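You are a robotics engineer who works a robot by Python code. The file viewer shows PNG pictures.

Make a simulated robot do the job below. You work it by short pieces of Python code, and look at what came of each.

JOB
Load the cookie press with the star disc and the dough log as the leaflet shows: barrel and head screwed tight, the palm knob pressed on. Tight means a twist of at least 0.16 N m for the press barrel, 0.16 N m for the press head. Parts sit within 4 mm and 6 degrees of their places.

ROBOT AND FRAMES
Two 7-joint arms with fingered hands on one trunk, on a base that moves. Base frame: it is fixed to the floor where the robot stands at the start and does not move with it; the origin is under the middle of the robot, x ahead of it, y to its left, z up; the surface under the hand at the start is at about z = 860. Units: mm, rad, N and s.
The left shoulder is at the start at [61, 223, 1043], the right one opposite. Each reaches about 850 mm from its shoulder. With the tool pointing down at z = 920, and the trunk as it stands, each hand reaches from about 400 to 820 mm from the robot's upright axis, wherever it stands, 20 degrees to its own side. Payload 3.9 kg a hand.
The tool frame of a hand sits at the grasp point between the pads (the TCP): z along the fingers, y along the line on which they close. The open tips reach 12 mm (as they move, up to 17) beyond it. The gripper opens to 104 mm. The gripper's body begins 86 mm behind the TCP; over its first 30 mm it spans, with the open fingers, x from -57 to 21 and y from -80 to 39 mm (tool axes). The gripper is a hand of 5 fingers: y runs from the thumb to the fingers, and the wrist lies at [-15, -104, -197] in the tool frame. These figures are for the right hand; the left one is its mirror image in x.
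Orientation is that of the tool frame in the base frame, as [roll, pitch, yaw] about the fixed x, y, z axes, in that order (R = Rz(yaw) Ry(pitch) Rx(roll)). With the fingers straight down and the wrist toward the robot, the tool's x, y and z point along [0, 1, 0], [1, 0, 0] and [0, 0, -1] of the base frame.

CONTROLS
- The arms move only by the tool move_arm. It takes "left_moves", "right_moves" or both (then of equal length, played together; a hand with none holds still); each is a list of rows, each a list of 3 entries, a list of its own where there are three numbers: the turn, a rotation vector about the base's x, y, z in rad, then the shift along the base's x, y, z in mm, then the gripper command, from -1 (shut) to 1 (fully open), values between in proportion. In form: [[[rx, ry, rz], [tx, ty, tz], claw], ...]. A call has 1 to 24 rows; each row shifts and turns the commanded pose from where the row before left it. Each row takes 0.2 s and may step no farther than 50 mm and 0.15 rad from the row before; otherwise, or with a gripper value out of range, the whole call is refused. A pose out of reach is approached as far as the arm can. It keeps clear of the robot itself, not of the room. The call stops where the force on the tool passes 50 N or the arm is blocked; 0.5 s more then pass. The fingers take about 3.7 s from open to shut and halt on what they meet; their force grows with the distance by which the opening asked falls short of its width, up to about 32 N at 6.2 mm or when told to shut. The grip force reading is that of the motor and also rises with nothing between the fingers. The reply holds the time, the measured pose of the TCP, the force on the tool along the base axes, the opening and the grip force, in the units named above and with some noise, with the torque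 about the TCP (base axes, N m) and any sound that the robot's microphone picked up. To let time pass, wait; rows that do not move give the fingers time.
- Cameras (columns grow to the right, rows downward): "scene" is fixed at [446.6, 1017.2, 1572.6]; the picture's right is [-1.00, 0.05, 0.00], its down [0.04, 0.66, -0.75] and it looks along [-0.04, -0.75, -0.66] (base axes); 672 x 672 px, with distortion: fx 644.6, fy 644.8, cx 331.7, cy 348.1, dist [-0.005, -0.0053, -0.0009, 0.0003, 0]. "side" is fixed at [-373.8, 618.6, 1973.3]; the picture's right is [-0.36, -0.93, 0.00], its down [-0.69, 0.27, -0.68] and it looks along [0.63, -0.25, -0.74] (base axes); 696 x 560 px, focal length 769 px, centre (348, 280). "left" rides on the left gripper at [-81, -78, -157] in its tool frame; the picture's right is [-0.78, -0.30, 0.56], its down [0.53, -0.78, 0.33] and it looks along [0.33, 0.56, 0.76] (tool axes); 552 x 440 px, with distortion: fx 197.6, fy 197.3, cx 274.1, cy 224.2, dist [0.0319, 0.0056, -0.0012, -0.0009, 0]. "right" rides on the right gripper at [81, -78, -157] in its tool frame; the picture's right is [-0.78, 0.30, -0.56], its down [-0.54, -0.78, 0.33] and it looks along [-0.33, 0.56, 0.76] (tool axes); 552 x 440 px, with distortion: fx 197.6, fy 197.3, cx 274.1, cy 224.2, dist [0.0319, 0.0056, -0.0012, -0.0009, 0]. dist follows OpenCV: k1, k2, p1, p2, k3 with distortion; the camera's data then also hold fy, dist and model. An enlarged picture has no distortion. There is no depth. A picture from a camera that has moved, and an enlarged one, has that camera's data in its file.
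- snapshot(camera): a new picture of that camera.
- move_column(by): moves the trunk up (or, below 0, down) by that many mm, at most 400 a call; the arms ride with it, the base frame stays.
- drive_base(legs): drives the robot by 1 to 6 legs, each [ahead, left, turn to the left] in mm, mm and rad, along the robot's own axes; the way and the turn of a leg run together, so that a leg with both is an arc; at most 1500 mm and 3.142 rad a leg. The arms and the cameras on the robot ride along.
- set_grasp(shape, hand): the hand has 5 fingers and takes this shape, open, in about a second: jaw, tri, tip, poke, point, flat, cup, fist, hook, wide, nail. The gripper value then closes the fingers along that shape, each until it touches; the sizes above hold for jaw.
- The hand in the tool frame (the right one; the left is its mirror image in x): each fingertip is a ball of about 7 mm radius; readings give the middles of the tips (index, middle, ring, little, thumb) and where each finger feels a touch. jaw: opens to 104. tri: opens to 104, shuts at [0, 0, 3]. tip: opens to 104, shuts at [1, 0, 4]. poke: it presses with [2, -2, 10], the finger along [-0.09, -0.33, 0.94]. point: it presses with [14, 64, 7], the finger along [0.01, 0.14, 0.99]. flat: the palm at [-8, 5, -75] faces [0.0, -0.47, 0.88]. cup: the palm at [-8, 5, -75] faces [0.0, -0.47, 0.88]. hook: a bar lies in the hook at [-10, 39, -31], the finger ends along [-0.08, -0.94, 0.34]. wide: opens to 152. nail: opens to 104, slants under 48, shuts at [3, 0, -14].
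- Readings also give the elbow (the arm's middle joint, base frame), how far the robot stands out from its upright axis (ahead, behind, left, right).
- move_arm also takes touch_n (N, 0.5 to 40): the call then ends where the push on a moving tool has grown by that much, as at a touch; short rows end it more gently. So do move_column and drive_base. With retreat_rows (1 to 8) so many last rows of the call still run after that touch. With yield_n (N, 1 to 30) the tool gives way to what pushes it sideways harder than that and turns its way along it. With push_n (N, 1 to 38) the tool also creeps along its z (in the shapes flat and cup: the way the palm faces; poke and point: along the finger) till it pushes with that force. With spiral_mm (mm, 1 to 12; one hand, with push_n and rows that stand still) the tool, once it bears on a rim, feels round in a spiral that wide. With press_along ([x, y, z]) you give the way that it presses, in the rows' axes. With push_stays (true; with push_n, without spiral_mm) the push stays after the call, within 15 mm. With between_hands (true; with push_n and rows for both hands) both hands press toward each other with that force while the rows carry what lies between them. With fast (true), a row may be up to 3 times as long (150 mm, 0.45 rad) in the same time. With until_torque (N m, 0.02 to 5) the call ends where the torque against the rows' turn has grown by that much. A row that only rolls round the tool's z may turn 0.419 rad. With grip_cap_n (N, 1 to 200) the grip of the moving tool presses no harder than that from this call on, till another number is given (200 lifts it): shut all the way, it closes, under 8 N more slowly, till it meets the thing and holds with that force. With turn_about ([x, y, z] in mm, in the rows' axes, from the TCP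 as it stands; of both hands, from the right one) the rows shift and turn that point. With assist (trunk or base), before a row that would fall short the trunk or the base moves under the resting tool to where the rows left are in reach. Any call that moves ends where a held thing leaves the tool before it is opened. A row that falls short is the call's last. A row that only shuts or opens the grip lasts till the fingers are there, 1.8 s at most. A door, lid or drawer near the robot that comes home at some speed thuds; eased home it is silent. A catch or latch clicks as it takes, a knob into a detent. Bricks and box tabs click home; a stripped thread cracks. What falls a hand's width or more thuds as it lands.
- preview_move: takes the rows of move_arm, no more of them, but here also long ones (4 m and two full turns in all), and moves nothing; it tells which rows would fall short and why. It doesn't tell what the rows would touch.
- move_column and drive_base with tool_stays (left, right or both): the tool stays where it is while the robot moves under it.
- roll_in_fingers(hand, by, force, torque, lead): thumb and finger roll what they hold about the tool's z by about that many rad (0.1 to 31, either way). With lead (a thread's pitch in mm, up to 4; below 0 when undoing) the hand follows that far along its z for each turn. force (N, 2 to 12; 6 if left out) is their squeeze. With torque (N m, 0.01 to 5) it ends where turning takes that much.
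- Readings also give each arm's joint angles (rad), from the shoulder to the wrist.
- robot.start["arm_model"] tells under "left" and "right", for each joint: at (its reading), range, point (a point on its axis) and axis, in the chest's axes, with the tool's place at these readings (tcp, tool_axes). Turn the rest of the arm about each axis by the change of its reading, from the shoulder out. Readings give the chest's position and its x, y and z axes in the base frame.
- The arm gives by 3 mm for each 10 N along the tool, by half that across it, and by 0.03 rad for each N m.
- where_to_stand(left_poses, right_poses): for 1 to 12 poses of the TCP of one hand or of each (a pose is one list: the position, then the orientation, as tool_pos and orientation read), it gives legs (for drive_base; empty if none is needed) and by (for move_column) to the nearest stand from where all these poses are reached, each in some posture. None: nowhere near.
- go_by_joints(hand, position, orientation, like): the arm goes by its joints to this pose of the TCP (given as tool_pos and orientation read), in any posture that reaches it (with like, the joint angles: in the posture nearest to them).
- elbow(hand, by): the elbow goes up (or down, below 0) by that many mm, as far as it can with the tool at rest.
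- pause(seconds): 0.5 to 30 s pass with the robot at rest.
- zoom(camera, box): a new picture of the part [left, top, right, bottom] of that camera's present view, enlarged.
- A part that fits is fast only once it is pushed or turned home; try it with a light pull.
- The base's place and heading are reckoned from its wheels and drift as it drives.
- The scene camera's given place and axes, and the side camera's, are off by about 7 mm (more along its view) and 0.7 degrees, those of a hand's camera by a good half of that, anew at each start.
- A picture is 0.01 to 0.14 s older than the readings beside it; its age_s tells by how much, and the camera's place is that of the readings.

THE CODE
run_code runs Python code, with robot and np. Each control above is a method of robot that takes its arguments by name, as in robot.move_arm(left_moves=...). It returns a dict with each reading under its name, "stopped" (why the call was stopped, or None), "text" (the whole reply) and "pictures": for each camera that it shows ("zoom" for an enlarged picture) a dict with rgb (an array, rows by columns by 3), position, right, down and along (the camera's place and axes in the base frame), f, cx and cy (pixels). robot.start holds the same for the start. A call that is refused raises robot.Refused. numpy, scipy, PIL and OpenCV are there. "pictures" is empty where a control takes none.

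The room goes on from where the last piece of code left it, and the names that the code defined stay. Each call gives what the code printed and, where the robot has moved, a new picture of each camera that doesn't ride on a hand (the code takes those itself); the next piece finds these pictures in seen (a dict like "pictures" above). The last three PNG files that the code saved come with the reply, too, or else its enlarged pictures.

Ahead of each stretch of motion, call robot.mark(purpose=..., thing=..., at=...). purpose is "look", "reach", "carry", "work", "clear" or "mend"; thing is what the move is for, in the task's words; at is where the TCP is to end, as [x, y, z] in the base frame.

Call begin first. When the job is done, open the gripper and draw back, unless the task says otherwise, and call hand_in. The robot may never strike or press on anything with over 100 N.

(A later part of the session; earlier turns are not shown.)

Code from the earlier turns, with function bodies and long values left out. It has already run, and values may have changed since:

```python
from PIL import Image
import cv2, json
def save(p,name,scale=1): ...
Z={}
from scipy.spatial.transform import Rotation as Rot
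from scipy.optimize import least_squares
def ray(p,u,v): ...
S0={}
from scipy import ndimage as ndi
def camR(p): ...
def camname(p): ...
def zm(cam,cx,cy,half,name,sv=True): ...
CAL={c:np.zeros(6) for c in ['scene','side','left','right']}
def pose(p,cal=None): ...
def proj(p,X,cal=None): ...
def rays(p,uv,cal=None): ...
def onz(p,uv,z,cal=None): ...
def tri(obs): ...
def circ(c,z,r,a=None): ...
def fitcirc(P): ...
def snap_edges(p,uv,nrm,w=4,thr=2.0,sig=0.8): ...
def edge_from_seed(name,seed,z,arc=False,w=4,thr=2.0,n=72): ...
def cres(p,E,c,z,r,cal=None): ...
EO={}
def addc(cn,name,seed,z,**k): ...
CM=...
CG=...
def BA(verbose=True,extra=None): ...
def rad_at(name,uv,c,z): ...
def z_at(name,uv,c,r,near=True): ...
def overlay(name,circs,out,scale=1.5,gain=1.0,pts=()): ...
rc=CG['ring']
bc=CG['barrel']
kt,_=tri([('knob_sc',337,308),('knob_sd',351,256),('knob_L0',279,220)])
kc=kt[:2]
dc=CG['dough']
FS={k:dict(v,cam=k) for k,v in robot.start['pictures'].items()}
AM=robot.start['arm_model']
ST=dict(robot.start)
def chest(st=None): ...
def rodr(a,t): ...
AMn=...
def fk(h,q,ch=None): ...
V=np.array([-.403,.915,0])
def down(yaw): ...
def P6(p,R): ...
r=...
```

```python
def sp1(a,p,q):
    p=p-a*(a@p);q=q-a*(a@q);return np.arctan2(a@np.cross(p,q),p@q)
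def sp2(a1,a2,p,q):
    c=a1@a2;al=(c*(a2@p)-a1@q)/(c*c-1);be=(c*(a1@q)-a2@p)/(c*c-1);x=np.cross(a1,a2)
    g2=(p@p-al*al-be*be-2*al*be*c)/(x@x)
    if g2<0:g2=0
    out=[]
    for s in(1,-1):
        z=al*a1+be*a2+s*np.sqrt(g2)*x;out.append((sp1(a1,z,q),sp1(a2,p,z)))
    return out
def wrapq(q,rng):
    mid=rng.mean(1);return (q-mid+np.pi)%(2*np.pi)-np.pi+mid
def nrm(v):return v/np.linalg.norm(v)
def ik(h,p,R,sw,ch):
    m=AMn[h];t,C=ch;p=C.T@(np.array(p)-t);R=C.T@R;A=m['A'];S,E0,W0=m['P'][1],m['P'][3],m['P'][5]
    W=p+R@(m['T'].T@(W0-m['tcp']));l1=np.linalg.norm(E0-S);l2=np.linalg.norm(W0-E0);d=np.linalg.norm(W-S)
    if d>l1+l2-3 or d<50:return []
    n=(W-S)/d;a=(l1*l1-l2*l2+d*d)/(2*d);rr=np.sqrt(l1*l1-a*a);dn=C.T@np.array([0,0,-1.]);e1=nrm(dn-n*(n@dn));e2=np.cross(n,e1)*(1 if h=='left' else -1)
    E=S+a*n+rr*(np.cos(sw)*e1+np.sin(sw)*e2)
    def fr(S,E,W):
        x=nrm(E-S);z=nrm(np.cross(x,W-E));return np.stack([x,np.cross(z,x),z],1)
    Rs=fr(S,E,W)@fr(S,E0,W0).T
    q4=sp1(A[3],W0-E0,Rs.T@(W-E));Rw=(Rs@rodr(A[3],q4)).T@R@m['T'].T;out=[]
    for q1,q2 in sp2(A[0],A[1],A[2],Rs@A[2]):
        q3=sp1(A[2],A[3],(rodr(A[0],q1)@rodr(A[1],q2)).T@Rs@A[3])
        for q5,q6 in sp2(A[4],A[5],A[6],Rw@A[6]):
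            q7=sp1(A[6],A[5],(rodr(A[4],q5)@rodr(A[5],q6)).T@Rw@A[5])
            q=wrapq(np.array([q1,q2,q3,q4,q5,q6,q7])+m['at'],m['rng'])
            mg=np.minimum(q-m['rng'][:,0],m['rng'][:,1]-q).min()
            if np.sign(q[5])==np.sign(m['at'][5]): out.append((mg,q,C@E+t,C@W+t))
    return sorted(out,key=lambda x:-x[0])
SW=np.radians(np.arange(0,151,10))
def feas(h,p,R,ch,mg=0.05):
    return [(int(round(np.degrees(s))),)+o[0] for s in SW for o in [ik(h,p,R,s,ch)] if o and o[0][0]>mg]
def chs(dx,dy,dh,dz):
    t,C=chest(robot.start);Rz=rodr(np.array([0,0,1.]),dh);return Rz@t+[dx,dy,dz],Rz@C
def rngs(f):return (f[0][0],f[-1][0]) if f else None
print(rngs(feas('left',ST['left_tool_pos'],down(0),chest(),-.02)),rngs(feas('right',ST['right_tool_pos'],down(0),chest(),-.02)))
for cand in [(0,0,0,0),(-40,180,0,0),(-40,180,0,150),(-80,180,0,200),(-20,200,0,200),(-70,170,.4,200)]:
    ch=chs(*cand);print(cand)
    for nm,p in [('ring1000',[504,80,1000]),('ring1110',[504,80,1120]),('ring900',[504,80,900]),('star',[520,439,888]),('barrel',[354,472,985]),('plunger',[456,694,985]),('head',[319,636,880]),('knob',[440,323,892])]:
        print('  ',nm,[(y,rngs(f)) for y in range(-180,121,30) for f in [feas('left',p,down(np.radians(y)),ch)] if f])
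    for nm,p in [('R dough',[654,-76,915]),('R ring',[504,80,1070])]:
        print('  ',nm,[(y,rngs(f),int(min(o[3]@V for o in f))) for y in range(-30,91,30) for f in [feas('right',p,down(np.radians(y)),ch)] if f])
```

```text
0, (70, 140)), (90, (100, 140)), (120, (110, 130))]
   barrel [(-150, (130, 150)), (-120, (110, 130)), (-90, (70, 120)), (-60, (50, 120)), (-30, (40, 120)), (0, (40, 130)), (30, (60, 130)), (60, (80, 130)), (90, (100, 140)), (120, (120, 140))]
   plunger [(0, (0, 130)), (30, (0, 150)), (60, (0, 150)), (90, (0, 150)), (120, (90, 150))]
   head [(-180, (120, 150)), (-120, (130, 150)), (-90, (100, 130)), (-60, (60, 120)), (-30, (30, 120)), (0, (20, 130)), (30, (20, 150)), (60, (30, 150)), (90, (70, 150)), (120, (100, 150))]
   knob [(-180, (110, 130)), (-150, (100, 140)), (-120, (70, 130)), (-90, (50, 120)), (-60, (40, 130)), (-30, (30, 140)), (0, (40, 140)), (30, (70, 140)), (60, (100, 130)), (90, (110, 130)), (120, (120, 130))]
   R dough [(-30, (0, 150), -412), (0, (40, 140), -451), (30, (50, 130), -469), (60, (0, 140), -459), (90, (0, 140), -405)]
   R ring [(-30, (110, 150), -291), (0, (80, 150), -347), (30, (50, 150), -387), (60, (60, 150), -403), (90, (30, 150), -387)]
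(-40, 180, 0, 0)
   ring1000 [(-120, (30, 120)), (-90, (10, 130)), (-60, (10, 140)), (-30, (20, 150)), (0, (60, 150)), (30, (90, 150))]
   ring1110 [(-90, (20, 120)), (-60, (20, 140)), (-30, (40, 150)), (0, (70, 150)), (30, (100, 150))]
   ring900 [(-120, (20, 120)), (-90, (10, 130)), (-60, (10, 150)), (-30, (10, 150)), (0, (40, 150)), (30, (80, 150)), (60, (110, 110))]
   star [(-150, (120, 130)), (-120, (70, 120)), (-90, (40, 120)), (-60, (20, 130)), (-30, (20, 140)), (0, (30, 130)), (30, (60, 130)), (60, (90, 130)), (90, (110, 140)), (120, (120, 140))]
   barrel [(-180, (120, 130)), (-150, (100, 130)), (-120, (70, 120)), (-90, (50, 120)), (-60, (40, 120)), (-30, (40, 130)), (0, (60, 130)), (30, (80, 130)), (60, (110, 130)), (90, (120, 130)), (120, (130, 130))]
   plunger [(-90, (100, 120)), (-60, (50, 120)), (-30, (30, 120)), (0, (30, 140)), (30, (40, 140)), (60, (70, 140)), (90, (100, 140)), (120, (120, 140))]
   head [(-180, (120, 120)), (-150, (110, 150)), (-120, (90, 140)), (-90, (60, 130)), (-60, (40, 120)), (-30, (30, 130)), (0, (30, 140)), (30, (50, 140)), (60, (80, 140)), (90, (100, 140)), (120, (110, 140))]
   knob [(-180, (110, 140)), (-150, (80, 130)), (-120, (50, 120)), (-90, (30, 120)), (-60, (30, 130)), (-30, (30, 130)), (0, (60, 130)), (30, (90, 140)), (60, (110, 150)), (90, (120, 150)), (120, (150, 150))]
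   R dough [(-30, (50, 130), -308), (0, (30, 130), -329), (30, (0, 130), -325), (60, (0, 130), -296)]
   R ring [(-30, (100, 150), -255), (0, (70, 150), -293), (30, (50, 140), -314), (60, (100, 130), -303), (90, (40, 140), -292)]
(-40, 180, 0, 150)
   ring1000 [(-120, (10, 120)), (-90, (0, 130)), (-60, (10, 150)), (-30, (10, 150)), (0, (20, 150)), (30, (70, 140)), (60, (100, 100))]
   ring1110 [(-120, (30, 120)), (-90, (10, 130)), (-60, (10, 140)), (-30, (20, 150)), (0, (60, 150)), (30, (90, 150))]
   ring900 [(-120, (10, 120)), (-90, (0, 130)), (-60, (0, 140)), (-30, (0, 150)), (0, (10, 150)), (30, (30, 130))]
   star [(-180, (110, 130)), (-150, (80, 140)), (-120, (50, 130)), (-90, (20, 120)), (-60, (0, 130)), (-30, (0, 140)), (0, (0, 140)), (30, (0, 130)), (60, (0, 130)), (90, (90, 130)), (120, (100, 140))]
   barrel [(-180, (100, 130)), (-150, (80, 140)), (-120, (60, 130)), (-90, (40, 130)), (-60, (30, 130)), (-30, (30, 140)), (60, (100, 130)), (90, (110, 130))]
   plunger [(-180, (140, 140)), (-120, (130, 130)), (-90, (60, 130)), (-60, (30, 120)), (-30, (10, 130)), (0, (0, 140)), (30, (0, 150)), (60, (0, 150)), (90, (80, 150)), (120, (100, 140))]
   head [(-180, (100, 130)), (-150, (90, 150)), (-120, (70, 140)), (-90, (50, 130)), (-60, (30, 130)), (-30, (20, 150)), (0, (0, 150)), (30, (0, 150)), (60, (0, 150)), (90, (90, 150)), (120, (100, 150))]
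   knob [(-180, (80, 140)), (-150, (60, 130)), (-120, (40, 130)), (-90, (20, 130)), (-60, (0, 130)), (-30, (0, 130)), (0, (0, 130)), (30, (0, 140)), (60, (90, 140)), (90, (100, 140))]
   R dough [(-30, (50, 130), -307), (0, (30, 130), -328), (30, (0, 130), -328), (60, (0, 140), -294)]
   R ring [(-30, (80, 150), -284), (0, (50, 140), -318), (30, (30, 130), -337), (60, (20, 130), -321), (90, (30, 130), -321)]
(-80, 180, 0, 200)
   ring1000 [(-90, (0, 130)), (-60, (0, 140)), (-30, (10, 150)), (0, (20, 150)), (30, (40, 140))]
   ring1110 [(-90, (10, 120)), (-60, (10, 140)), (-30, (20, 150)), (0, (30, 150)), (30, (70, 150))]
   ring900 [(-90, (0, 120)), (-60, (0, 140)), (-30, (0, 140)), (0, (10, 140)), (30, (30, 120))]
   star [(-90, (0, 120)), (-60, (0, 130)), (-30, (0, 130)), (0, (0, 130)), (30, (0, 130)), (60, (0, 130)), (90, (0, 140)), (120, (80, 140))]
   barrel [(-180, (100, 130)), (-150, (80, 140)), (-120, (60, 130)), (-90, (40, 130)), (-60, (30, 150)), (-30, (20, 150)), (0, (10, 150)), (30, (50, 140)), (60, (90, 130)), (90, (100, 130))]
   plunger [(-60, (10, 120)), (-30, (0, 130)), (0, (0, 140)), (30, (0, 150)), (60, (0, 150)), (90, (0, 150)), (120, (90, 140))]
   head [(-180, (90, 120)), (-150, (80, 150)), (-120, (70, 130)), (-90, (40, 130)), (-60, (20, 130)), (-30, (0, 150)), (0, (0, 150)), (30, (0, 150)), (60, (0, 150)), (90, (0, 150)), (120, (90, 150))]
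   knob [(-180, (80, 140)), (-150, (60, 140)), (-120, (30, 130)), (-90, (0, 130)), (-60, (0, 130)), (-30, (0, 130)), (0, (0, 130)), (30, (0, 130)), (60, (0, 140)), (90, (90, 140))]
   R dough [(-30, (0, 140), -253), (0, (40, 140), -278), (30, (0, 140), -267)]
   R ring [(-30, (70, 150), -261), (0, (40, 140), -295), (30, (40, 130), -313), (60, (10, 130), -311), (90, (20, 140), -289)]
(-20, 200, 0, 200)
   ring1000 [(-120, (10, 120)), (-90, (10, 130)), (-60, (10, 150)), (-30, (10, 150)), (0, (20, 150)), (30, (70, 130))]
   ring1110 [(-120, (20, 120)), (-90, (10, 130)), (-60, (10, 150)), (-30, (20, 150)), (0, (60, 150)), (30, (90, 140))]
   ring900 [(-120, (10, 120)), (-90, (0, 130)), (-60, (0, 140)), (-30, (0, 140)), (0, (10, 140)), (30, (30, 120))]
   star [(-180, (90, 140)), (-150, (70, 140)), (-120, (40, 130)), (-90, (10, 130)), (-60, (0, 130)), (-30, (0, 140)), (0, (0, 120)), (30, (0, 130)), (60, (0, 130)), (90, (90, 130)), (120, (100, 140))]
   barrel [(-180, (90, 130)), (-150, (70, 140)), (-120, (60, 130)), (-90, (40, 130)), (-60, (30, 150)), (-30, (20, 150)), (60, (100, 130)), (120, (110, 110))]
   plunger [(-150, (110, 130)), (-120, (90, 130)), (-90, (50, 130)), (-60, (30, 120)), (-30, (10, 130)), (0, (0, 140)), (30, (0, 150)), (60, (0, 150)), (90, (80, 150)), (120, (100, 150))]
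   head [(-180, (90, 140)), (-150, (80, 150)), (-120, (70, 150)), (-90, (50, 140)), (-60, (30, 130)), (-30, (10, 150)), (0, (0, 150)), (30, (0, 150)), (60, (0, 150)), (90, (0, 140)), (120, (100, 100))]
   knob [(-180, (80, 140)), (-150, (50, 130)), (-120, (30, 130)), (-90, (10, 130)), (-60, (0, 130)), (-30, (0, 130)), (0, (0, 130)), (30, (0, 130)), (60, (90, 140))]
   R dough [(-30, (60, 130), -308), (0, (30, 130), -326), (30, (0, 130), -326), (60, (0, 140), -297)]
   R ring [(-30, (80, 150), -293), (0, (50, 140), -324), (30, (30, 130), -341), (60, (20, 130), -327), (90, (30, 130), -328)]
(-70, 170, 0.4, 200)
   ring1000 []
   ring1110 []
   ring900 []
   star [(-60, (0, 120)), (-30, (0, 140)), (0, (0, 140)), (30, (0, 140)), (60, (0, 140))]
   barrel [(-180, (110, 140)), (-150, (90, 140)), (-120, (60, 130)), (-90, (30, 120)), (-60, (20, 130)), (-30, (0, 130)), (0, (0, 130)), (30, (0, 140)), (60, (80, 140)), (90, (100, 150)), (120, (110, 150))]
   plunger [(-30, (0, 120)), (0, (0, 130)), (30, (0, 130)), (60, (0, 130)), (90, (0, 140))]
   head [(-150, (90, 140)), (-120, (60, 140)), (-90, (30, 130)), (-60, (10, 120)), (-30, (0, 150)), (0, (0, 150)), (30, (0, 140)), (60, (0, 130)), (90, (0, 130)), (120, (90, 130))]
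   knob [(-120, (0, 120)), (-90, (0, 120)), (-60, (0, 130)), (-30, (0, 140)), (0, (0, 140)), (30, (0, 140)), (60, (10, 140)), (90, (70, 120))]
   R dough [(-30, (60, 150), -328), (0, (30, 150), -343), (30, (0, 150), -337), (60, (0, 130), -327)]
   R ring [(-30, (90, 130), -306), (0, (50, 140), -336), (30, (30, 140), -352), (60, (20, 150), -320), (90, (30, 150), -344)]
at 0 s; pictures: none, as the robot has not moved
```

```python
LOG=[]
def upd(r,show=('left',)):
    for k,v in r.items():
        if k not in('pictures','text'):ST[k]=v
    LOG.append({k:v for k,v in r.items() if k!='pictures'})
    known=('left_','right_','trunk travel','robot x','stands out','chest ','t:')
    print('t',ST['t'],'stopped',r['stopped'],[l for l in r['text'].split('\n') if not l.startswith(known)])
    for h in show:
        print(' ',h,ST[h+'_tool_pos'],ST[h+'_orientation'],'F',ST[h+'_wrist_force'],'T',ST[h+'_ft_torque'],'w',ST[h+'_gripper_width'],'g',ST[h+'_finger_force'],'elbow',ST[h+'_elbow'],'sw',round(swivel(h)),'q',ST[h+'_joint angles'])
        ex={k:v for k,v in r.items() if k.startswith(h) and k not in robot.start}
        if ex:print('  ',ex)
    return r
def swivel(h):
    p,R,pts,ax=fk(h,ST[h+'_joint angles']);S,E,W=pts[1],pts[3],pts[5];n=nrm(W-S);dn=np.array([0,0,-1.]);e1=nrm(dn-n*(n@dn));e2=np.cross(n,e1)*(1 if h=='left' else -1)
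    return float(np.degrees(np.arctan2((E-S)@e2,(E-S)@e1)))
print(swivel('left'),swivel('right'))
robot.mark(purpose='reach',thing='star disc',at=[520,439,889])
r=upd(robot.drive_base(legs=[[-35,175,0]],tool_stays='right'),('left','right'))
print(r['text'])
```

```text
45.43417996956064 90.92522742433648
t 4.4 stopped None []
  left [354.1, 552.4, 1102.7] [-3.141, -0.001, 1.569] F [0.8, -0.8, 0.0] T [0.01, 0.03, -0.01] w 103.7 g 0.1 elbow [135.3, 707.7, 1057.4] sw 46 q [1.723, 1.257, -0.525, 1.976, 1.541, -2.011, 0.606]
  right [563.6, -63.1, 1189.9] [-3.138, 0.002, 1.57] F [0.3, -0.1, 0.1] T [-0.03, -0.03, 0.0] w 103.5 g 0.1 elbow [262.3, -212.7, 1201.0] sw 77 q [2.316, 0.583, -1.354, 1.121, -1.707, 1.698, -2.62]
t: 4.4
left_tool_pos: [354.1, 552.4, 1102.7]
left_orientation: [-3.141, -0.001, 1.569]
left_wrist_force: [0.8, -0.8, 0.0]
left_ft_torque: [0.01, 0.03, -0.01]
left_gripper_width: 103.7
left_finger_force: 0.1
left_shape: jaw
left_fingertips: [[-6.5, 58.1, 2.8], [11.6, 59.1, 3.9], [27.9, 59.5, -0.5], [43.0, 56.6, -18.8], [-0.4, -58.9, 1.8]]
left_joint angles: [1.723, 1.257, -0.525, 1.976, 1.541, -2.011, 0.606]
left_elbow: [135.3, 707.7, 1057.4]
right_tool_pos: [563.6, -63.1, 1189.9]
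right_orientation: [-3.138, 0.002, 1.57]
right_wrist_force: [0.3, -0.1, 0.1]
right_ft_torque: [-0.03, -0.03, 0.0]
right_gripper_width: 103.5
right_finger_force: 0.1
right_shape: jaw
right_fingertips: [[6.4, 57.9, 2.3], [-10.3, 58.8, 4.2], [-27.8, 59.4, 0.2], [-43.0, 57.5, -19.0], [0.1, -59.4, 2.4]]
right_joint angles: [2.316, 0.583, -1.354, 1.121, -1.707, 1.698, -2.62]
right_elbow: [262.3, -212.7, 1201.0]
trunk travel left (down, up): [-168.0, 224.0]
robot x, y, heading: [-35.8, 173.5, 0.0]
stands out: [675.0, 426.0, 607.0, 458.0]
chest position: [-12.0, 177.7, 1049.2]
chest axes: [[0.9838, -0.0008, -0.1791], [0.0007, 1.0, -0.0005], [0.1791, 0.0004, 0.9838]]
at 4 s; pictures: scene, side
```

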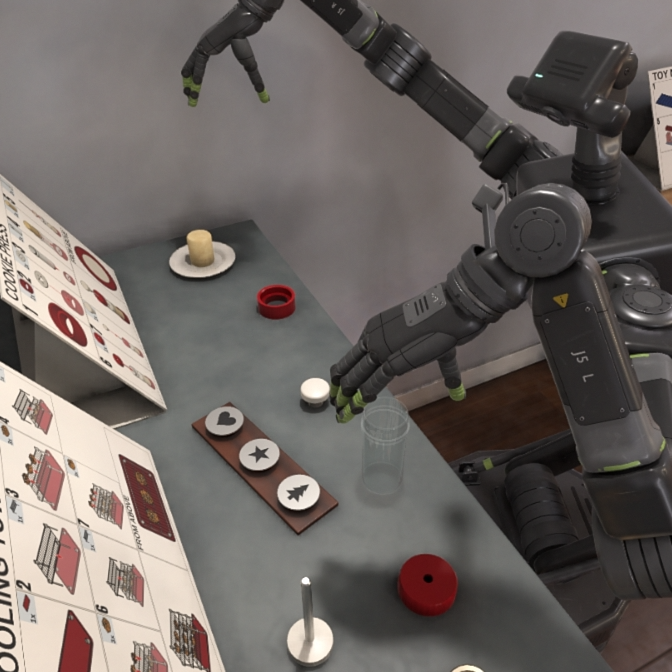

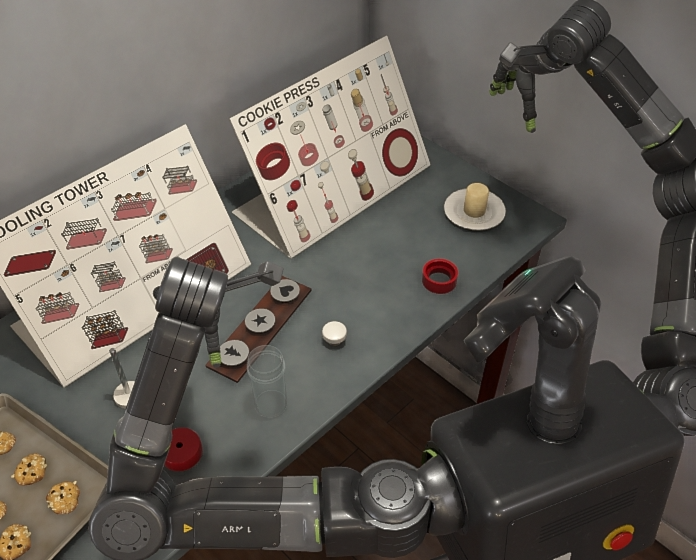

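```python
zm('side',268,382,46,'barrel_sd')
zm('side',260,320,46,'disc_sd2')
r=upd(robot.move_column(by=190,tool_stays='both'),('left','right'))
print(ST['chest position'],ST['chest axes'],ST['trunk travel left (down, up)'])
r=upd(robot.set_grasp(shape='tri',hand='left'))
print(ST['left_fingertips'])
```

```text
t 7.9 stopped None []
  left [354.4, 553.2, 1101.0] [-3.141, -0.001, 1.569] F [0.3, 0.2, 0.4] T [0.01, -0.03, -0.03] w 103.7 g 0.1 elbow [-3.1, 724.9, 1246.0] sw 84 q [1.117, 1.567, -0.906, 2.189, 1.304, -1.22, 0.667]
  right [563.7, -62.1, 1188.9] [-3.138, 0.002, 1.57] F [0.2, 1.0, 0.2] T [0.01, 0.01, 0.01] w 103.5 g 0.0 elbow [223.0, -252.1, 1307.0] sw 86 q [1.827, 0.737, -1.508, 1.419, -1.831, 1.33, -2.438]
[-63.4, 176.9, 1242.6] [[1.0, -0.0007, -0.006], [0.0007, 1.0, -0.0008], [0.006, 0.0007, 1.0]] [-358.0, 34.0]
t 8.8 stopped None []
  left [353.9, 552.9, 1102.5] [-3.141, -0.001, 1.571] F [0.5, -0.3, -0.1] T [0.01, -0.01, -0.01] w 101.9 g 0.0 elbow [-3.1, 724.9, 1246.0] sw 84 q [1.117, 1.567, -0.904, 2.189, 1.304, -1.222, 0.667]
[[-8.1, 57.6, 3.4], [8.1, 59.3, 4.0], [25.0, -6.5, -52.0], [37.1, -7.5, -54.8], [-0.4, -58.9, 1.8]]
at 9 s; pictures: scene, side, barrel_sd.png, disc_sd2.png
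```

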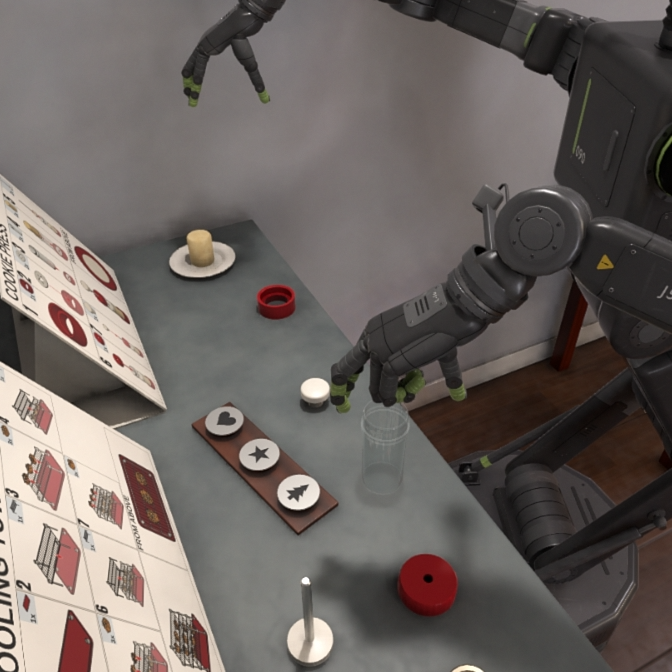

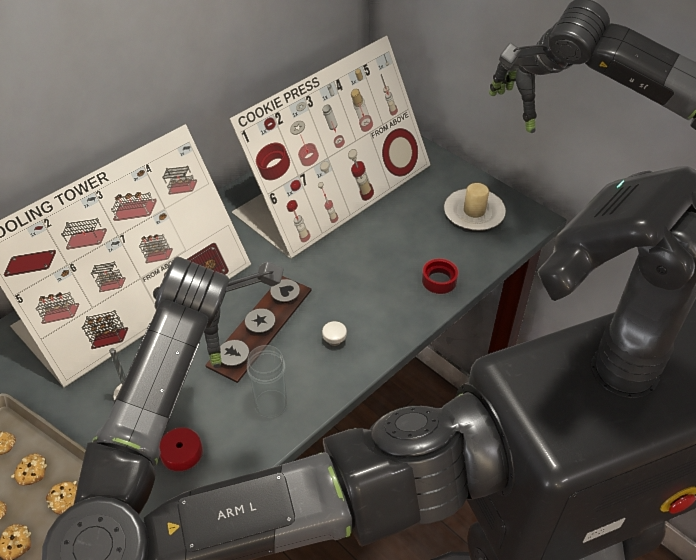

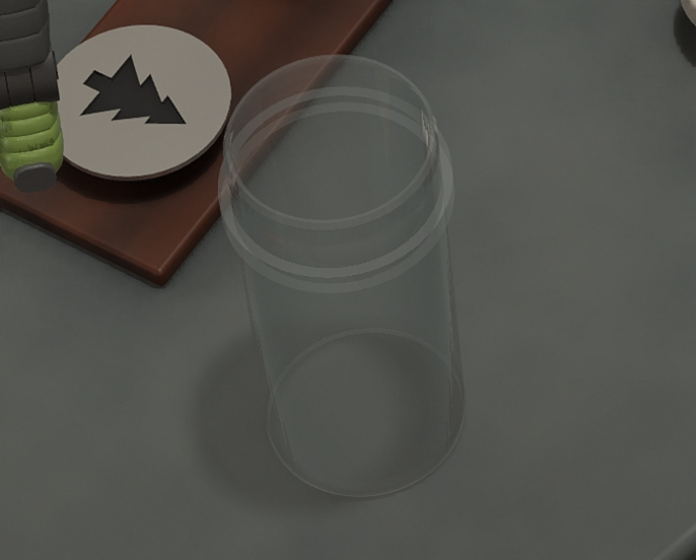

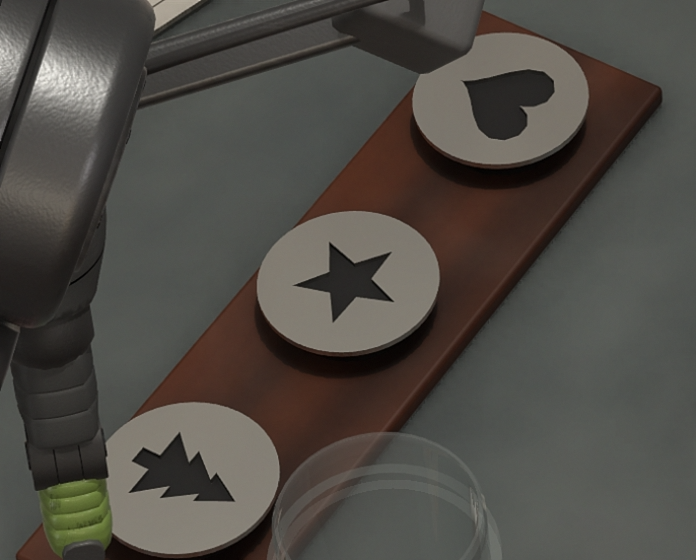

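```python
PG={} # picture name -> (pose group)
def auto_edges(cn,name,search=20,w=2,thr=1.5,mask=None,c=None,z=None,r=None):
    p=Z[name]
    if c is None:g,z,r=CM[cn];c=np.array(CG[g])
    a=np.linspace(0,2*np.pi,73)[:-1];uv=proj(p,circ(c,z,r,a));t=proj(p,circ(c,z,r,a+1e-3))-uv;t/=np.linalg.norm(t,axis=1)[:,None];n=np.c_[t[:,1],-t[:,0]]
    if mask is not None:k=mask(uv);uv,n,a=uv[k],n[k],a[k]
    im=np.asarray(p['rgb']).astype(float);gx=ndi.gaussian_filter(im,(1,1,0),order=(0,1,0));gy=ndi.gaussian_filter(im,(1,1,0),order=(1,0,0));H,W=im.shape[:2]
    best=(-1,0,0)
    for dx in range(-search,search+1):
        for dy in range(-search,search+1):
            q=np.round(uv+[dx,dy]).astype(int);k=(q[:,0]>=0)&(q[:,0]<W)&(q[:,1]>=0)&(q[:,1]<H);q=q[k]
            g=np.linalg.norm(gx[q[:,1],q[:,0]]*n[k,:1]+gy[q[:,1],q[:,0]]*n[k,1:],axis=1);s=np.sqrt(g).sum()
            if s>best[0]:best=(s,dx,dy)
    E=snap_edges(p,uv+best[1:],n,w+1,thr)
    for it in range(2):
        s=least_squares(lambda x:cres(p,E,x[:2],z,x[2]),[*(c+(onz(p,uv+best[1:],z)-onz(p,uv,z)).mean(0)[:2]*(it==0)),r],loss='cauchy',f_scale=0.4);c2,r2=s.x[:2],s.x[2];c,r=c2,r2
        uv2=proj(p,circ(c,z,r,a));E=snap_edges(p,uv2,n,w,thr)
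    E=E[np.abs(cres(p,E,c,z,r))<0.9]
    return E,c,r,best[1:]
def look(cam,X,rad,name,sv=False):
    f=robot.snapshot(camera=cam)['pictures'][cam] if cam in('left','right') else FS[cam];f['cam']=cam
    X=np.array(X,float);q=proj(f,np.r_[circ(X[:2],X[2],rad)]);lo,hi=q.min(0),q.max(0);c=(lo+hi)/2
    H,W=f['rgb'].shape[:2];half=max((hi-lo).max()/2,{'scene':40,'side':36}.get(cam,30));half=min(half,H/2-1)
    c=np.clip(c,half,[W-half,H-half])
    return zm(cam,c[0],c[1],half,name,sv)
def observe(cam,cns,tag):
    for cn in cns:
        g,z,r=CM[cn];name=cn+'_'+tag;look(cam,[*CG[g],z],r*1.3,name);PG[name]=tag
        try:
            E,c,rr,sh=auto_edges(cn,name);print(name,len(E),c-CG[g],round(rr-r,2),sh,Z[name]['position'])
            if len(E)>=30 and abs(rr-r)<0.8:EO[(cn,name)]=E
        except Exception as e:print(name,'fail',e)
def sheet(names,out,cols=3,sz=420,gain=1.0):
    ims=[]
    for nm in names:
        im=np.clip(np.asarray(Z[nm]['rgb'])*float(gain),0,255).astype(np.uint8).copy()
        for (c,n2),E in EO.items():
            if n2==nm:
                for q in E:cv2.circle(im,(int(round(q[0])),int(round(q[1]))),1,(0,255,255),-1)
        s=sz/max(im.shape[:2]);im=cv2.resize(im,None,fx=s,fy=s,interpolation=cv2.INTER_AREA);o=np.zeros((sz,sz,3),np.uint8);o[:im.shape[0],:im.shape[1]]=im[:sz,:sz];ims.append(o)
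    while len(ims)%cols:ims.append(np.zeros((sz,sz,3),np.uint8))
    Image.fromarray(np.vstack([np.hstack(ims[i:i+cols]) for i in range(0,len(ims),cols)])).save(out)
def cur(h):return np.array(ST[h+'_tool_pos'],float),Rot.from_euler('xyz',ST[h+'_orientation']).as_matrix()
def claw(w):return float(np.clip(w/52-1,-1,1))
def path(h,way,R1=None,g=None,step=42,rstep=0.13,blend=40,nmin=2,rspan=(0,1)):
    p0,R0=cur(h);W=[p0]+[np.array(w,float) for w in way];pts=[W[0]]
    for i in range(1,len(W)-1):
        a,b,c=W[i-1],W[i],W[i+1];d1=min(blend,np.linalg.norm(b-a)*(1 if i==1 else .5));d2=min(blend,np.linalg.norm(c-b)*(1 if i==len(W)-2 else .5))
        A=b-nrm(b-a)*d1;C=b+nrm(c-b)*d2
        pts+=[(1-t)**2*A+2*t*(1-t)*b+t*t*C for t in np.linspace(0,1,12)]
    pts=np.array(pts+[W[-1]]);s=np.r_[0,np.cumsum(np.linalg.norm(np.diff(pts,axis=0),axis=1)+1e-9)]
    rv=np.zeros(3) if R1 is None else Rot.from_matrix(R1@R0.T).as_rotvec()
    for n in range(nmin,60):
        k=np.arange(n);wgt=np.minimum(1,np.minimum(k+.7,n-k-.5)/3.);u=np.r_[0,np.cumsum(wgt)]/wgt.sum()
        ur=np.clip((u-rspan[0])/(rspan[1]-rspan[0]),0,1)
        if np.diff(u).max()*s[-1]<=step and np.diff(ur).max()*np.linalg.norm(rv)<=rstep:break
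    P=np.stack([np.interp(u*s[-1],s,pts[:,j]) for j in range(3)],1)
    return [[[float(x) for x in rv*du],[float(x) for x in d],float(g)] for du,d in zip(np.diff(ur),np.diff(P,axis=0))]
def go(h,way,R1=None,g=None,kw={},**k):
    rows=path(h,way,R1,g,**k);assert len(rows)<=24,len(rows)
    pv=robot.preview_move(**{h+'_moves':rows})
    if not pv['text'].startswith('every row'):print(pv['text']);raise RuntimeError('preview')
    return upd(robot.move_arm(**{h+'_moves':rows},**kw),(h,))
observe('left',['star','tree','heart'],'L1')
observe('right',['ring_top','dough_top'],'R1')
for cn,nm in [('star','disc_sd2'),('heart','disc_sd2'),('barrel_top','barrel_sd')]:
    E,c,rr,sh=auto_edges(cn,nm,search=2,thr=1);print(cn,len(E),c,rr);EO[(cn,nm)]=E
r=go('left',[[520,439,1040],[520,439,945]],down(0),claw(72),blend=70)
print(ST['left_fingertips'])
observe('left',['star','tree','heart'],'L2')
sheet(['star_L1','tree_L1','heart_L1','star_L2','tree_L2','heart_L2'],'a.png')
save(robot.snapshot(camera='left')['pictures']['left'],'b.png',1.5)
```

```text
star_L1 72 [-0.037 -1.399] -0.09 (5, -3) [ 276.3  471.2 1259. ]
tree_L1 72 [ 0.153 -1.454] -0.05 (4, -3) [ 276.3  471.2 1259. ]
heart_L1 72 [-0.518 -1.421] -0.09 (6, -2) [ 276.3  471.2 1259. ]
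ring_top_R1 72 [ 3.341 -2.327] 0.32 (18, -8) [ 486.3   19.  1348.6]
dough_top_R1 58 [ 4.239 -3.126] 0.16 (14, -6) [ 486.3   19.  1348.6]
star 72 [520.308 439.135] 27.47723993630992
heart 62 [573.488 373.152] 27.471972521172756
barrel_top 53 [354.015 472.612] 28.114287917457666
t 11.9 stopped None ["left joints allow a turn about the tool's z of: [2.094, -2.443]"]
  left [518.9, 437.7, 947.4] [-3.141, -0.001, 1.569] F [0.3, -0.4, 0.4] T [0.02, 0.0, -0.01] w 71.4 g 0.0 elbow [171.3, 634.8, 1127.6] sw 73 q [0.993, 0.857, -1.056, 1.679, 0.77, -1.175, 0.778]
   {"left joints allow a turn about the tool's z of": [2.094, -2.443]}
[[-8.9, 42.9, 3.5], [9.7, 43.1, 4.9], [25.2, -7.3, -55.0], [36.7, -8.3, -61.9], [0.2, -43.5, 2.8]]
star_L2 72 [ 1.369 -1.454] -0.09 (4, -11) [ 441.7  357.1 1103.8]
tree_L2 46 [ 1.743 -1.576] -0.09 (3, -15) [ 441.7  357.1 1103.8]
heart_L2 72 [ 1.063 -1.483] -0.11 (5, -10) [ 441.7  357.1 1103.8]
at 12 s; pictures: scene, side, a.png, b.png
```

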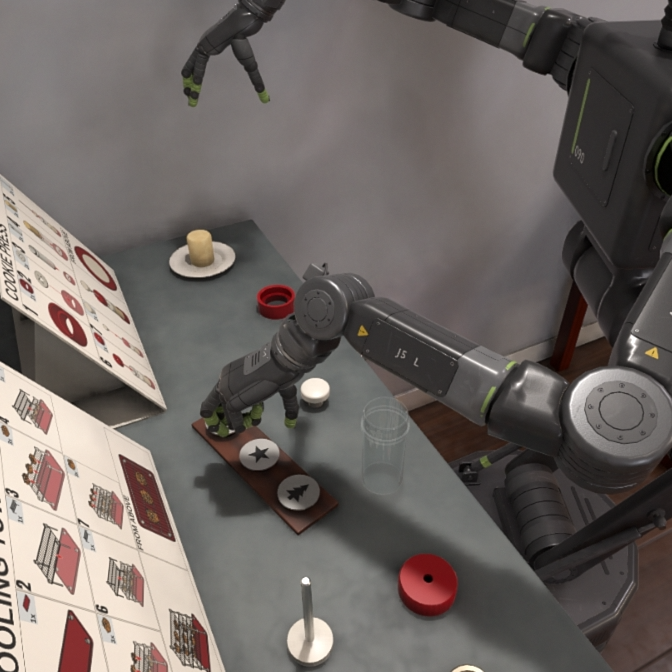

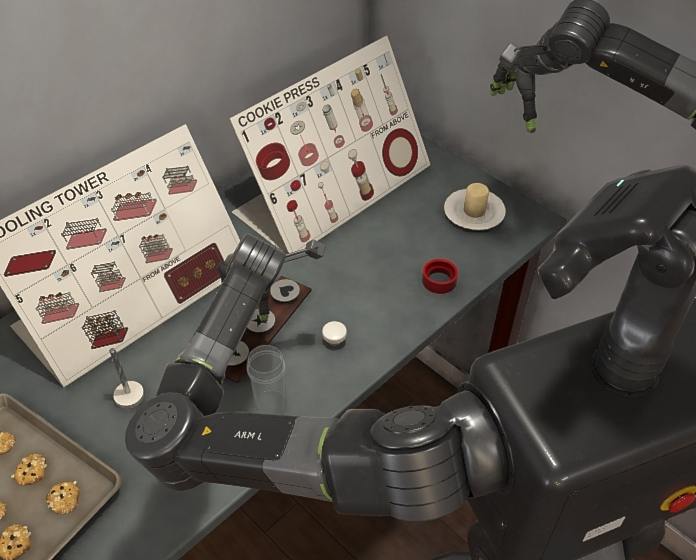

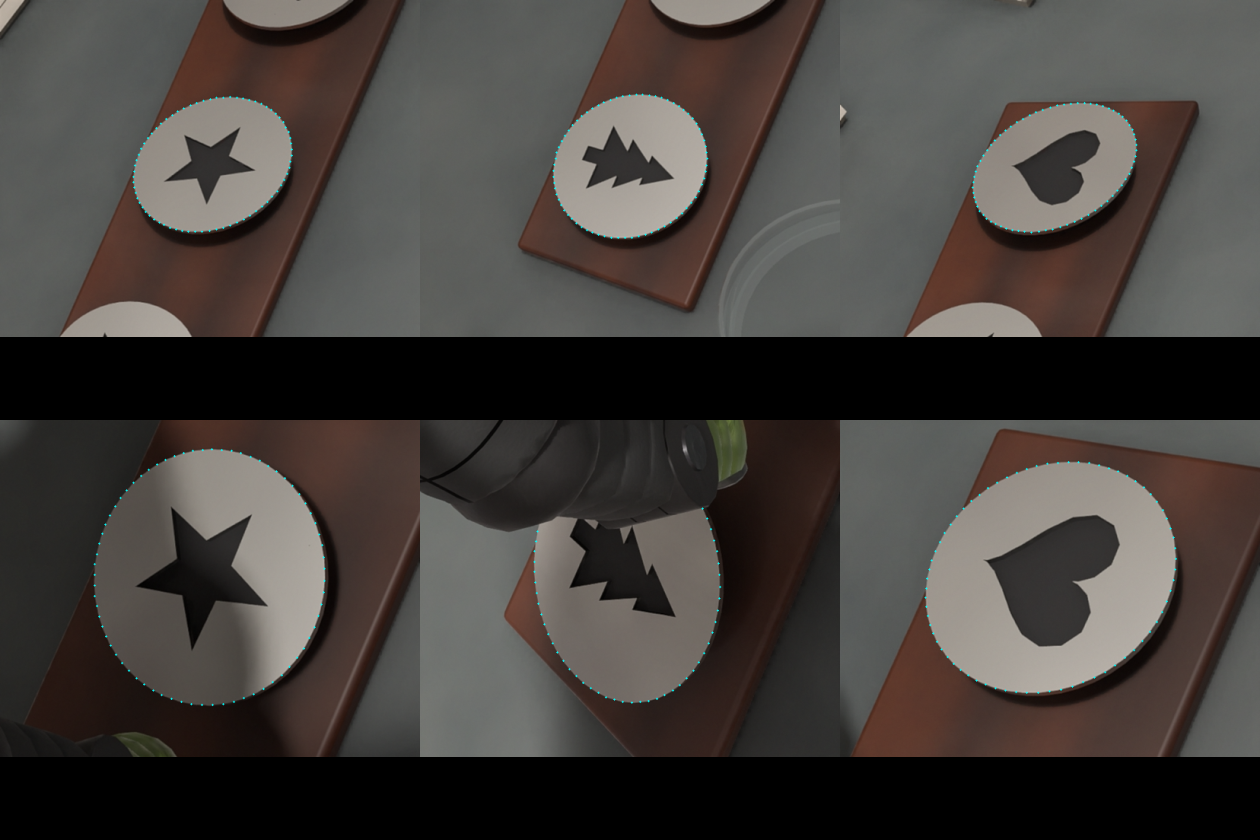

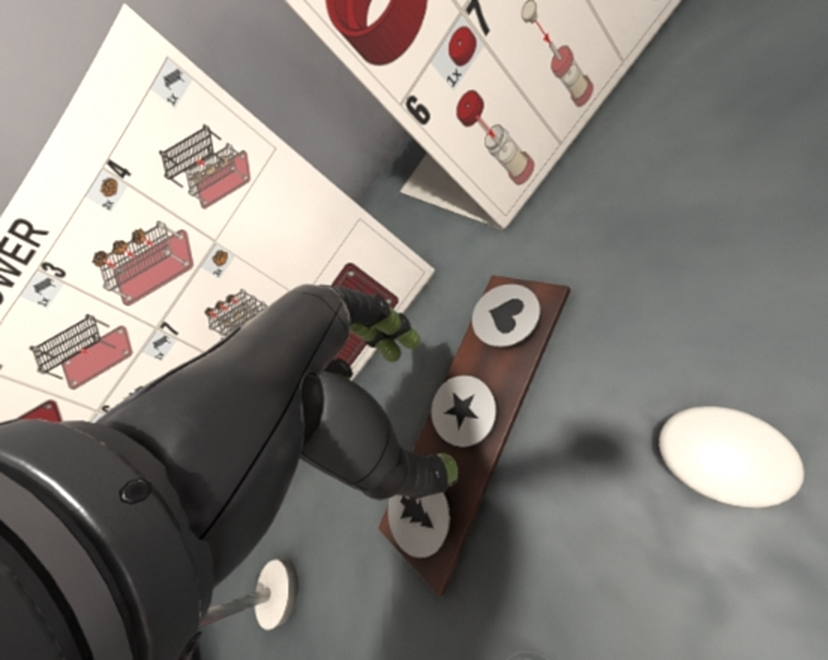

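```python
def tips(h):
    p,R=cur(h);return np.array(ST[h+'_fingertips'])@R.T+p
def draw_balls(name,Xs,out,rad=7,scale=1.5,gain=1.5,circs=()):
    p=Z[name];im=np.clip(np.asarray(p['rgb']).astype(float)*gain,0,255).astype(np.uint8)
    im=cv2.resize(im,None,fx=scale,fy=scale,interpolation=cv2.INTER_CUBIC);o,R=pose(p)
    def dot(q,col):
        if np.all(np.abs(q)<5000):cv2.circle(im,(int(round((q[0]+.5)*scale-.5)),int(round((q[1]+.5)*scale-.5))),1,col,-1)
    for X in Xs:
        d=nrm(X-o);e1=nrm(np.cross(d,[0,0,1]));e2=np.cross(d,e1);a=np.linspace(0,2*np.pi,25)
        for q in proj(p,np.r_[[X],X+rad*(np.cos(a)[:,None]*e1+np.sin(a)[:,None]*e2)]):dot(q,(255,0,255))
    for c,z,r in circs:
        for q in proj(p,circ(c,z,r)):dot(q,(0,255,255))
    Image.fromarray(im).save(out)
p,R=cur('left');T=tips('left')[[0,1,4]]
for cam,o in [('scene','a'),('left','b'),('side','c')]:
    look(cam,p,60,'tips_'+cam);draw_balls('tips_'+cam,T,o+'.png')
print(T)
```

```text
[[561.782 428.726 943.866]
 [562.014 447.327 942.484]
 [475.399 437.981 944.626]]
at 12 s; pictures: a.png, b.png, c.png
```

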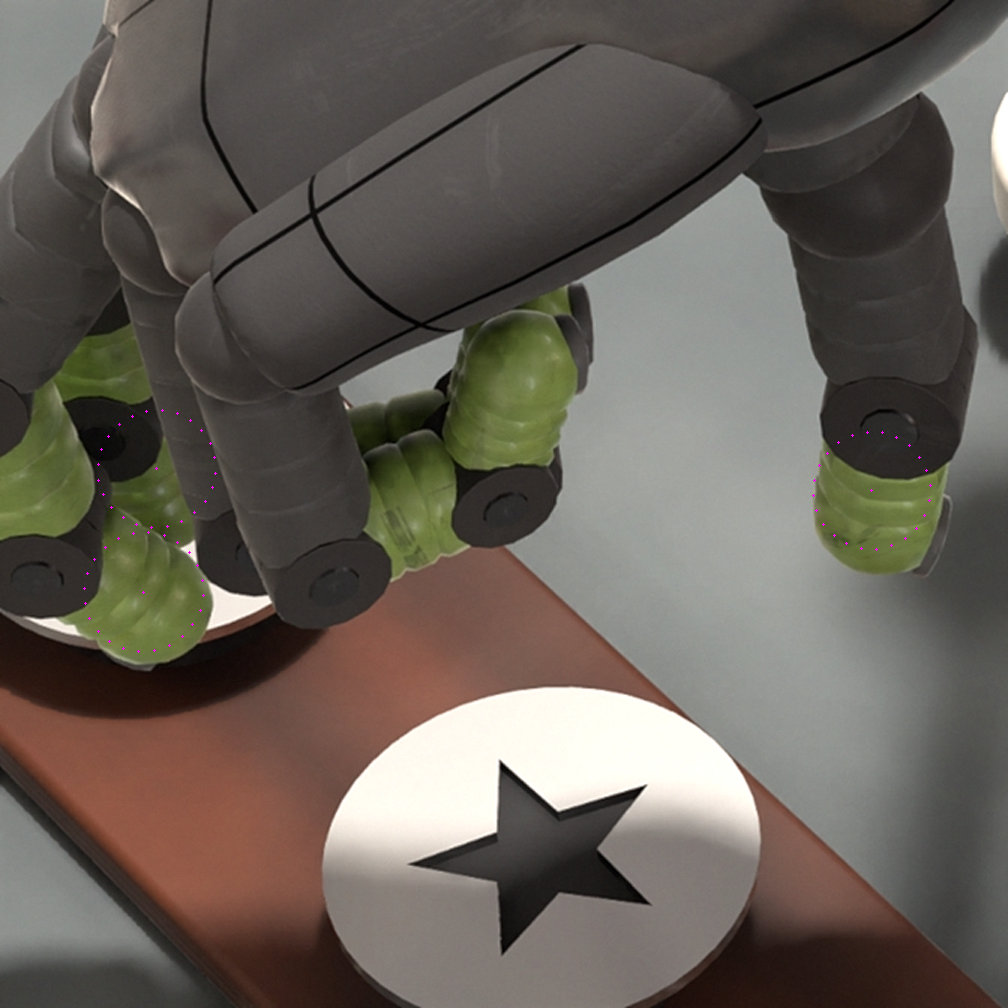

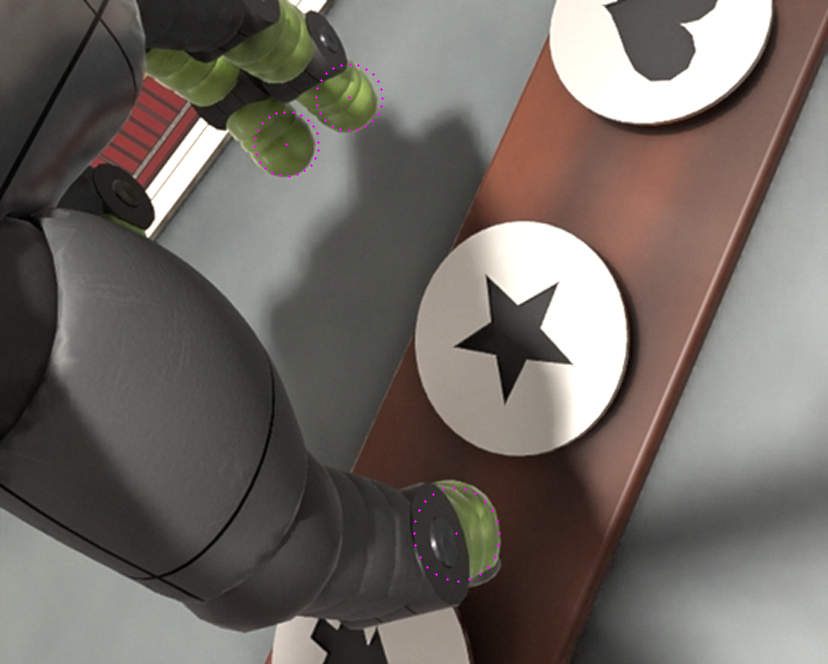

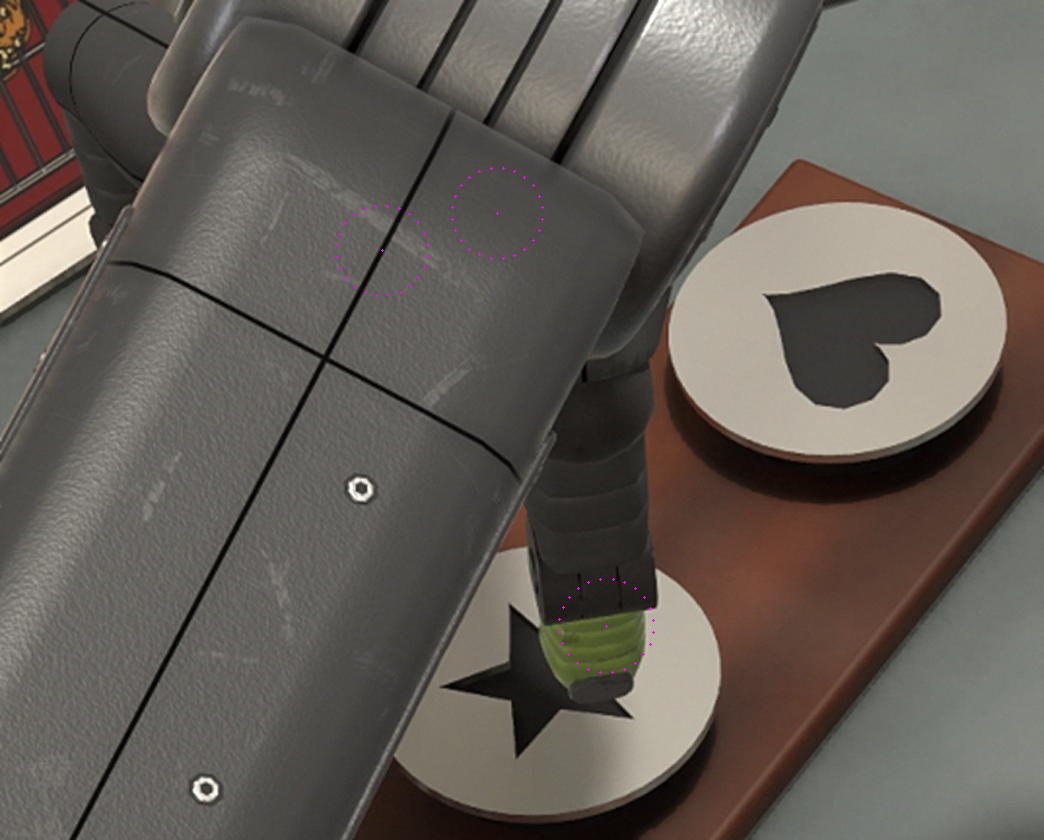

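```python
for nm in Z:
    if nm.endswith('L0'):PG[nm]='L0'
    if nm.endswith('R0'):PG[nm]='R0'
for nm,t in PG.items():Z[nm]['tag']=t
Z['tips_left']['tag']='L2'
# per-pose error of the arm: shift (mm) and turn about the camera's place
def pose(p,cal=None):
    cal=cal or CAL;c=cal[p['cam']]
    if '_R' not in p:p['_R']=camR(p)
    R=p['_R'];o=np.array(p['position'],float)+R@c[:3];R=R@rv2m(c[3:]);t=p.get('tag')
    if t in cal:e=cal[t];o=o+e[:3];R=rv2m(e[3:])@R
    return o,R
def rv2m(v):
    a=np.linalg.norm(v);return np.eye(3) if a<1e-12 else rodr(v/a,a)
TIPOBS=[] # (tag, camera place, point as read, picture, uv, sigma)
co=np.array(Z['tips_left']['position'])
def u15(u,v):return (np.array([u,v])+.5)/1.5-.5
TIPOBS+=[('L2',co,T[1],'tips_scene',u15(148,597),(3,4)),('L2',co,T[1],'tips_left',u15(282,143),(1.5,1.5)),('L2',co,T[0],'tips_left',u15(345,99),(1.5,1.5)),
 ('L2',co,T[2],'tips_scene',u15(879,497),(3,20)),('L2',co,T[2],'tips_side',u15(593,628),(3,20)),('L2',co,T[2],'tips_left',u15(456,532),(2,4))]
def BA(verbose=False):
    for (c,nm) in EO:
        t=Z[nm].get('tag')
        if t and t not in CAL:CAL[t]=np.zeros(6)
    cams=list(CAL);cn=[c for c in CM if any(k[0]==c for k in EO)];gn=sorted({CM[c][0] for c in cn})
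    x0=np.concatenate([CAL[c] for c in cams]+[CM[c][1:] for c in cn]+[CG[g] for g in gn]).astype(float)
    def unp(x):
        i=0;cal={};cm={};cg={}
        for c in cams:cal[c]=x[i:i+6];i+=6
        for c in cn:cm[c]=x[i:i+2];i+=2
        for g in gn:cg[g]=x[i:i+2];i+=2
        return cal,cm,cg
    def res(x,show=False):
        cal,cm,cg=unp(x);out=[]
        for c in cams:
            if c in('scene','side'):s=np.array([4,4,7,.007,.007,.007])
            elif c in('left','right'):s=np.array([4,4,7,.007,.007,.007])*.6
            elif c in('L0','R0'):s=np.array([2.5,2.5,1,.003,.003,.004])
            else:s=np.array([1,1,1,.003,.003,.003])
            out.append(cal[c]/s)
        for (c,nm),E in EO.items():
            E=E[::3];p=Z[nm];r=cres(p,E,cg[CM[c][0]],cm[c][0],cm[c][1],cal)
            if show:print(c,nm,round(float(np.sqrt((r**2).mean())),2),end=' | ')
            out.append(r/(3. if c=='plate' or c.startswith('barrel') else 1.))
        for t,co,X,nm,uv,sg in TIPOBS:
            e=cal[t];r=proj(Z[nm],co+e[:3]+rv2m(e[3:])@(X-co),cal)[0]-uv
            if show:print(nm,r.round(1),end=' | ')
            out.append(r/np.array(sg))
        out.append([(cm['ring_bot'][0]-860)/2.5]);return np.concatenate(out)
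    s=least_squares(res,x0,x_scale='jac',loss='soft_l1',f_scale=2,max_nfev=15)
    cal,cm,cg=unp(s.x)
    if verbose:res(s.x,True);print()
    for c in cams:CAL[c]=cal[c];print(c,cal[c][:3],cal[c][3:]*1000)
    for c in cn:CM[c][1:]=list(cm[c])
    for g in gn:CG[g]=cg[g]
    print({c:cm[c].round(2).tolist() for c in cn});print({g:cg[g].round(2).tolist() for g in gn})
import time;t0=time.time();BA(True);print(time.time()-t0)
def to_arm(tag,co,X):
    e=CAL[tag];return co+rv2m(e[3:]).T@(np.array(X)-co-e[:3])
print('disc top in arm coordinates',to_arm('L2',co,[*CG['star'],CM['star'][1]]))
print('thick',z_at('disc_sc',[(318,397)],CG['star'],27.48),z_at('disc_sd2',[(345,357)],CG['star'],27.48))
print('board corner',tri([('disc_sc',181,67),('disc_sd2',661,88)]))
```

```text
ring_top ring_sc 0.73 | ring_top ring_sd 0.17 | ring_top ring_L0 0.15 | ring_top ring_R0 0.19 | ring_bot ring_sc 0.16 | ring_bot ring_sd 0.03 | ring_bot ring_L0 0.17 | ring_ledge ring_sc 0.29 | ring_ledge ring_sd 0.36 | ring_ledge ring_L0 0.3 | ring_ledge ring_R0 0.34 | head_top head_sc 0.3 | head_top head_sd 0.25 | head_top head_L0 0.19 | head_hole head_sc 0.17 | head_hole head_sd 0.11 | head_hole head_L0 0.19 | star disc_sc 0.15 | star disc_sd 0.14 | star disc_L0 0.21 | tree disc_sc 0.13 | tree disc_sd 0.2 | tree disc_L0 0.23 | heart disc_sc 0.13 | heart disc_L0 0.24 | piston plunger_sc 0.18 | piston plunger_sd 0.14 | piston plunger_L0 0.15 | rodtop plunger_sc 0.15 | rodtop plunger_sd 0.39 | plate dough_sc 1.28 | plate dough_sd 0.96 | plate dough_R0 0.59 | barrel_top barrel_sc 0.77 | barrel_bot barrel_sc 0.23 | barrel_bot barrel_L0 0.32 | barrel_top barrel_L0 1.09 | dough_top dough_sc 0.3 | dough_top dough_sd 0.35 | dough_top dough_R0 0.32 | star star_L1 0.2 | tree tree_L1 0.12 | heart heart_L1 0.2 | ring_top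 ring_top_R1 0.22 | dough_top dough_top_R1 0.18 | star disc_sd2 0.14 | heart disc_sd2 0.12 | barrel_top barrel_sd 0.68 | star star_L2 0.15 | tree tree_L2 0.14 | heart heart_L2 0.14 | tips_scene [2.  2.1] | tips_left [0.9 0.4] | tips_left [ 0.4 -1.1] | tips_scene [0.2 0.6] | tips_side [1.5 2.3] | tips_left [-3.3 -0.6] | 
scene [5.885 2.142 1.317] [  9.171 -12.479   5.623]
side [ 0.952 -4.122 -0.898] [-3.121  3.132  3.072]
left [-0.681 -2.178  2.937] [ 5.551 -4.631 -3.762]
right [-1.305  2.347 -1.36 ] [-3.968  5.917  0.36 ]
L0 [ 1.173 -1.136 -0.279] [ 0.096 -1.437 -1.299]
R0 [ 0.855 -1.234  0.785] [-2.396 -1.949 -1.528]
L1 [0.287 0.3   0.263] [-0.078 -2.557  0.921]
R1 [-0.545  0.19  -1.031] [-0.138  1.992 -1.154]
L2 [ 0.092 -0.086  0.239] [ 0.291 -1.133  1.301]
{'ring_top': [887.34, 34.02], 'ring_bot': [859.44, 33.93], 'ring_ledge': [873.44, 21.77], 'head_top': [882.51, 32.02], 'head_hole': [882.55, 5.68], 'star': [881.54, 27.53], 'tree': [881.58, 27.53], 'heart': [881.49, 27.52], 'piston': [871.52, 24.9], 'rodtop': [994.58, 3.52], 'plate': [872.24, 64.9], 'barrel_top': [987.79, 28.28], 'barrel_bot': [860.17, 27.89], 'dough_top': [924.59, 20.99]}
{'barrel': [355.22, 470.72], 'dough': [654.81, -78.65], 'head': [319.89, 634.65], 'heart': [574.82, 370.99], 'plate': [654.54, -78.54], 'plunger': [457.86, 693.06], 'ring': [505.22, 77.22], 'star': [521.55, 437.15], 'tree': [468.28, 503.3]}
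3.161707878112793
disc top in arm coordinates [521.315 437.067 881.189]
thick [879.283] [878.945]
board corner (array([572.782, 318.974, 866.232]), array([0.152, 0.152]))
at 12 s; pictures: none, as the robot has not moved
```

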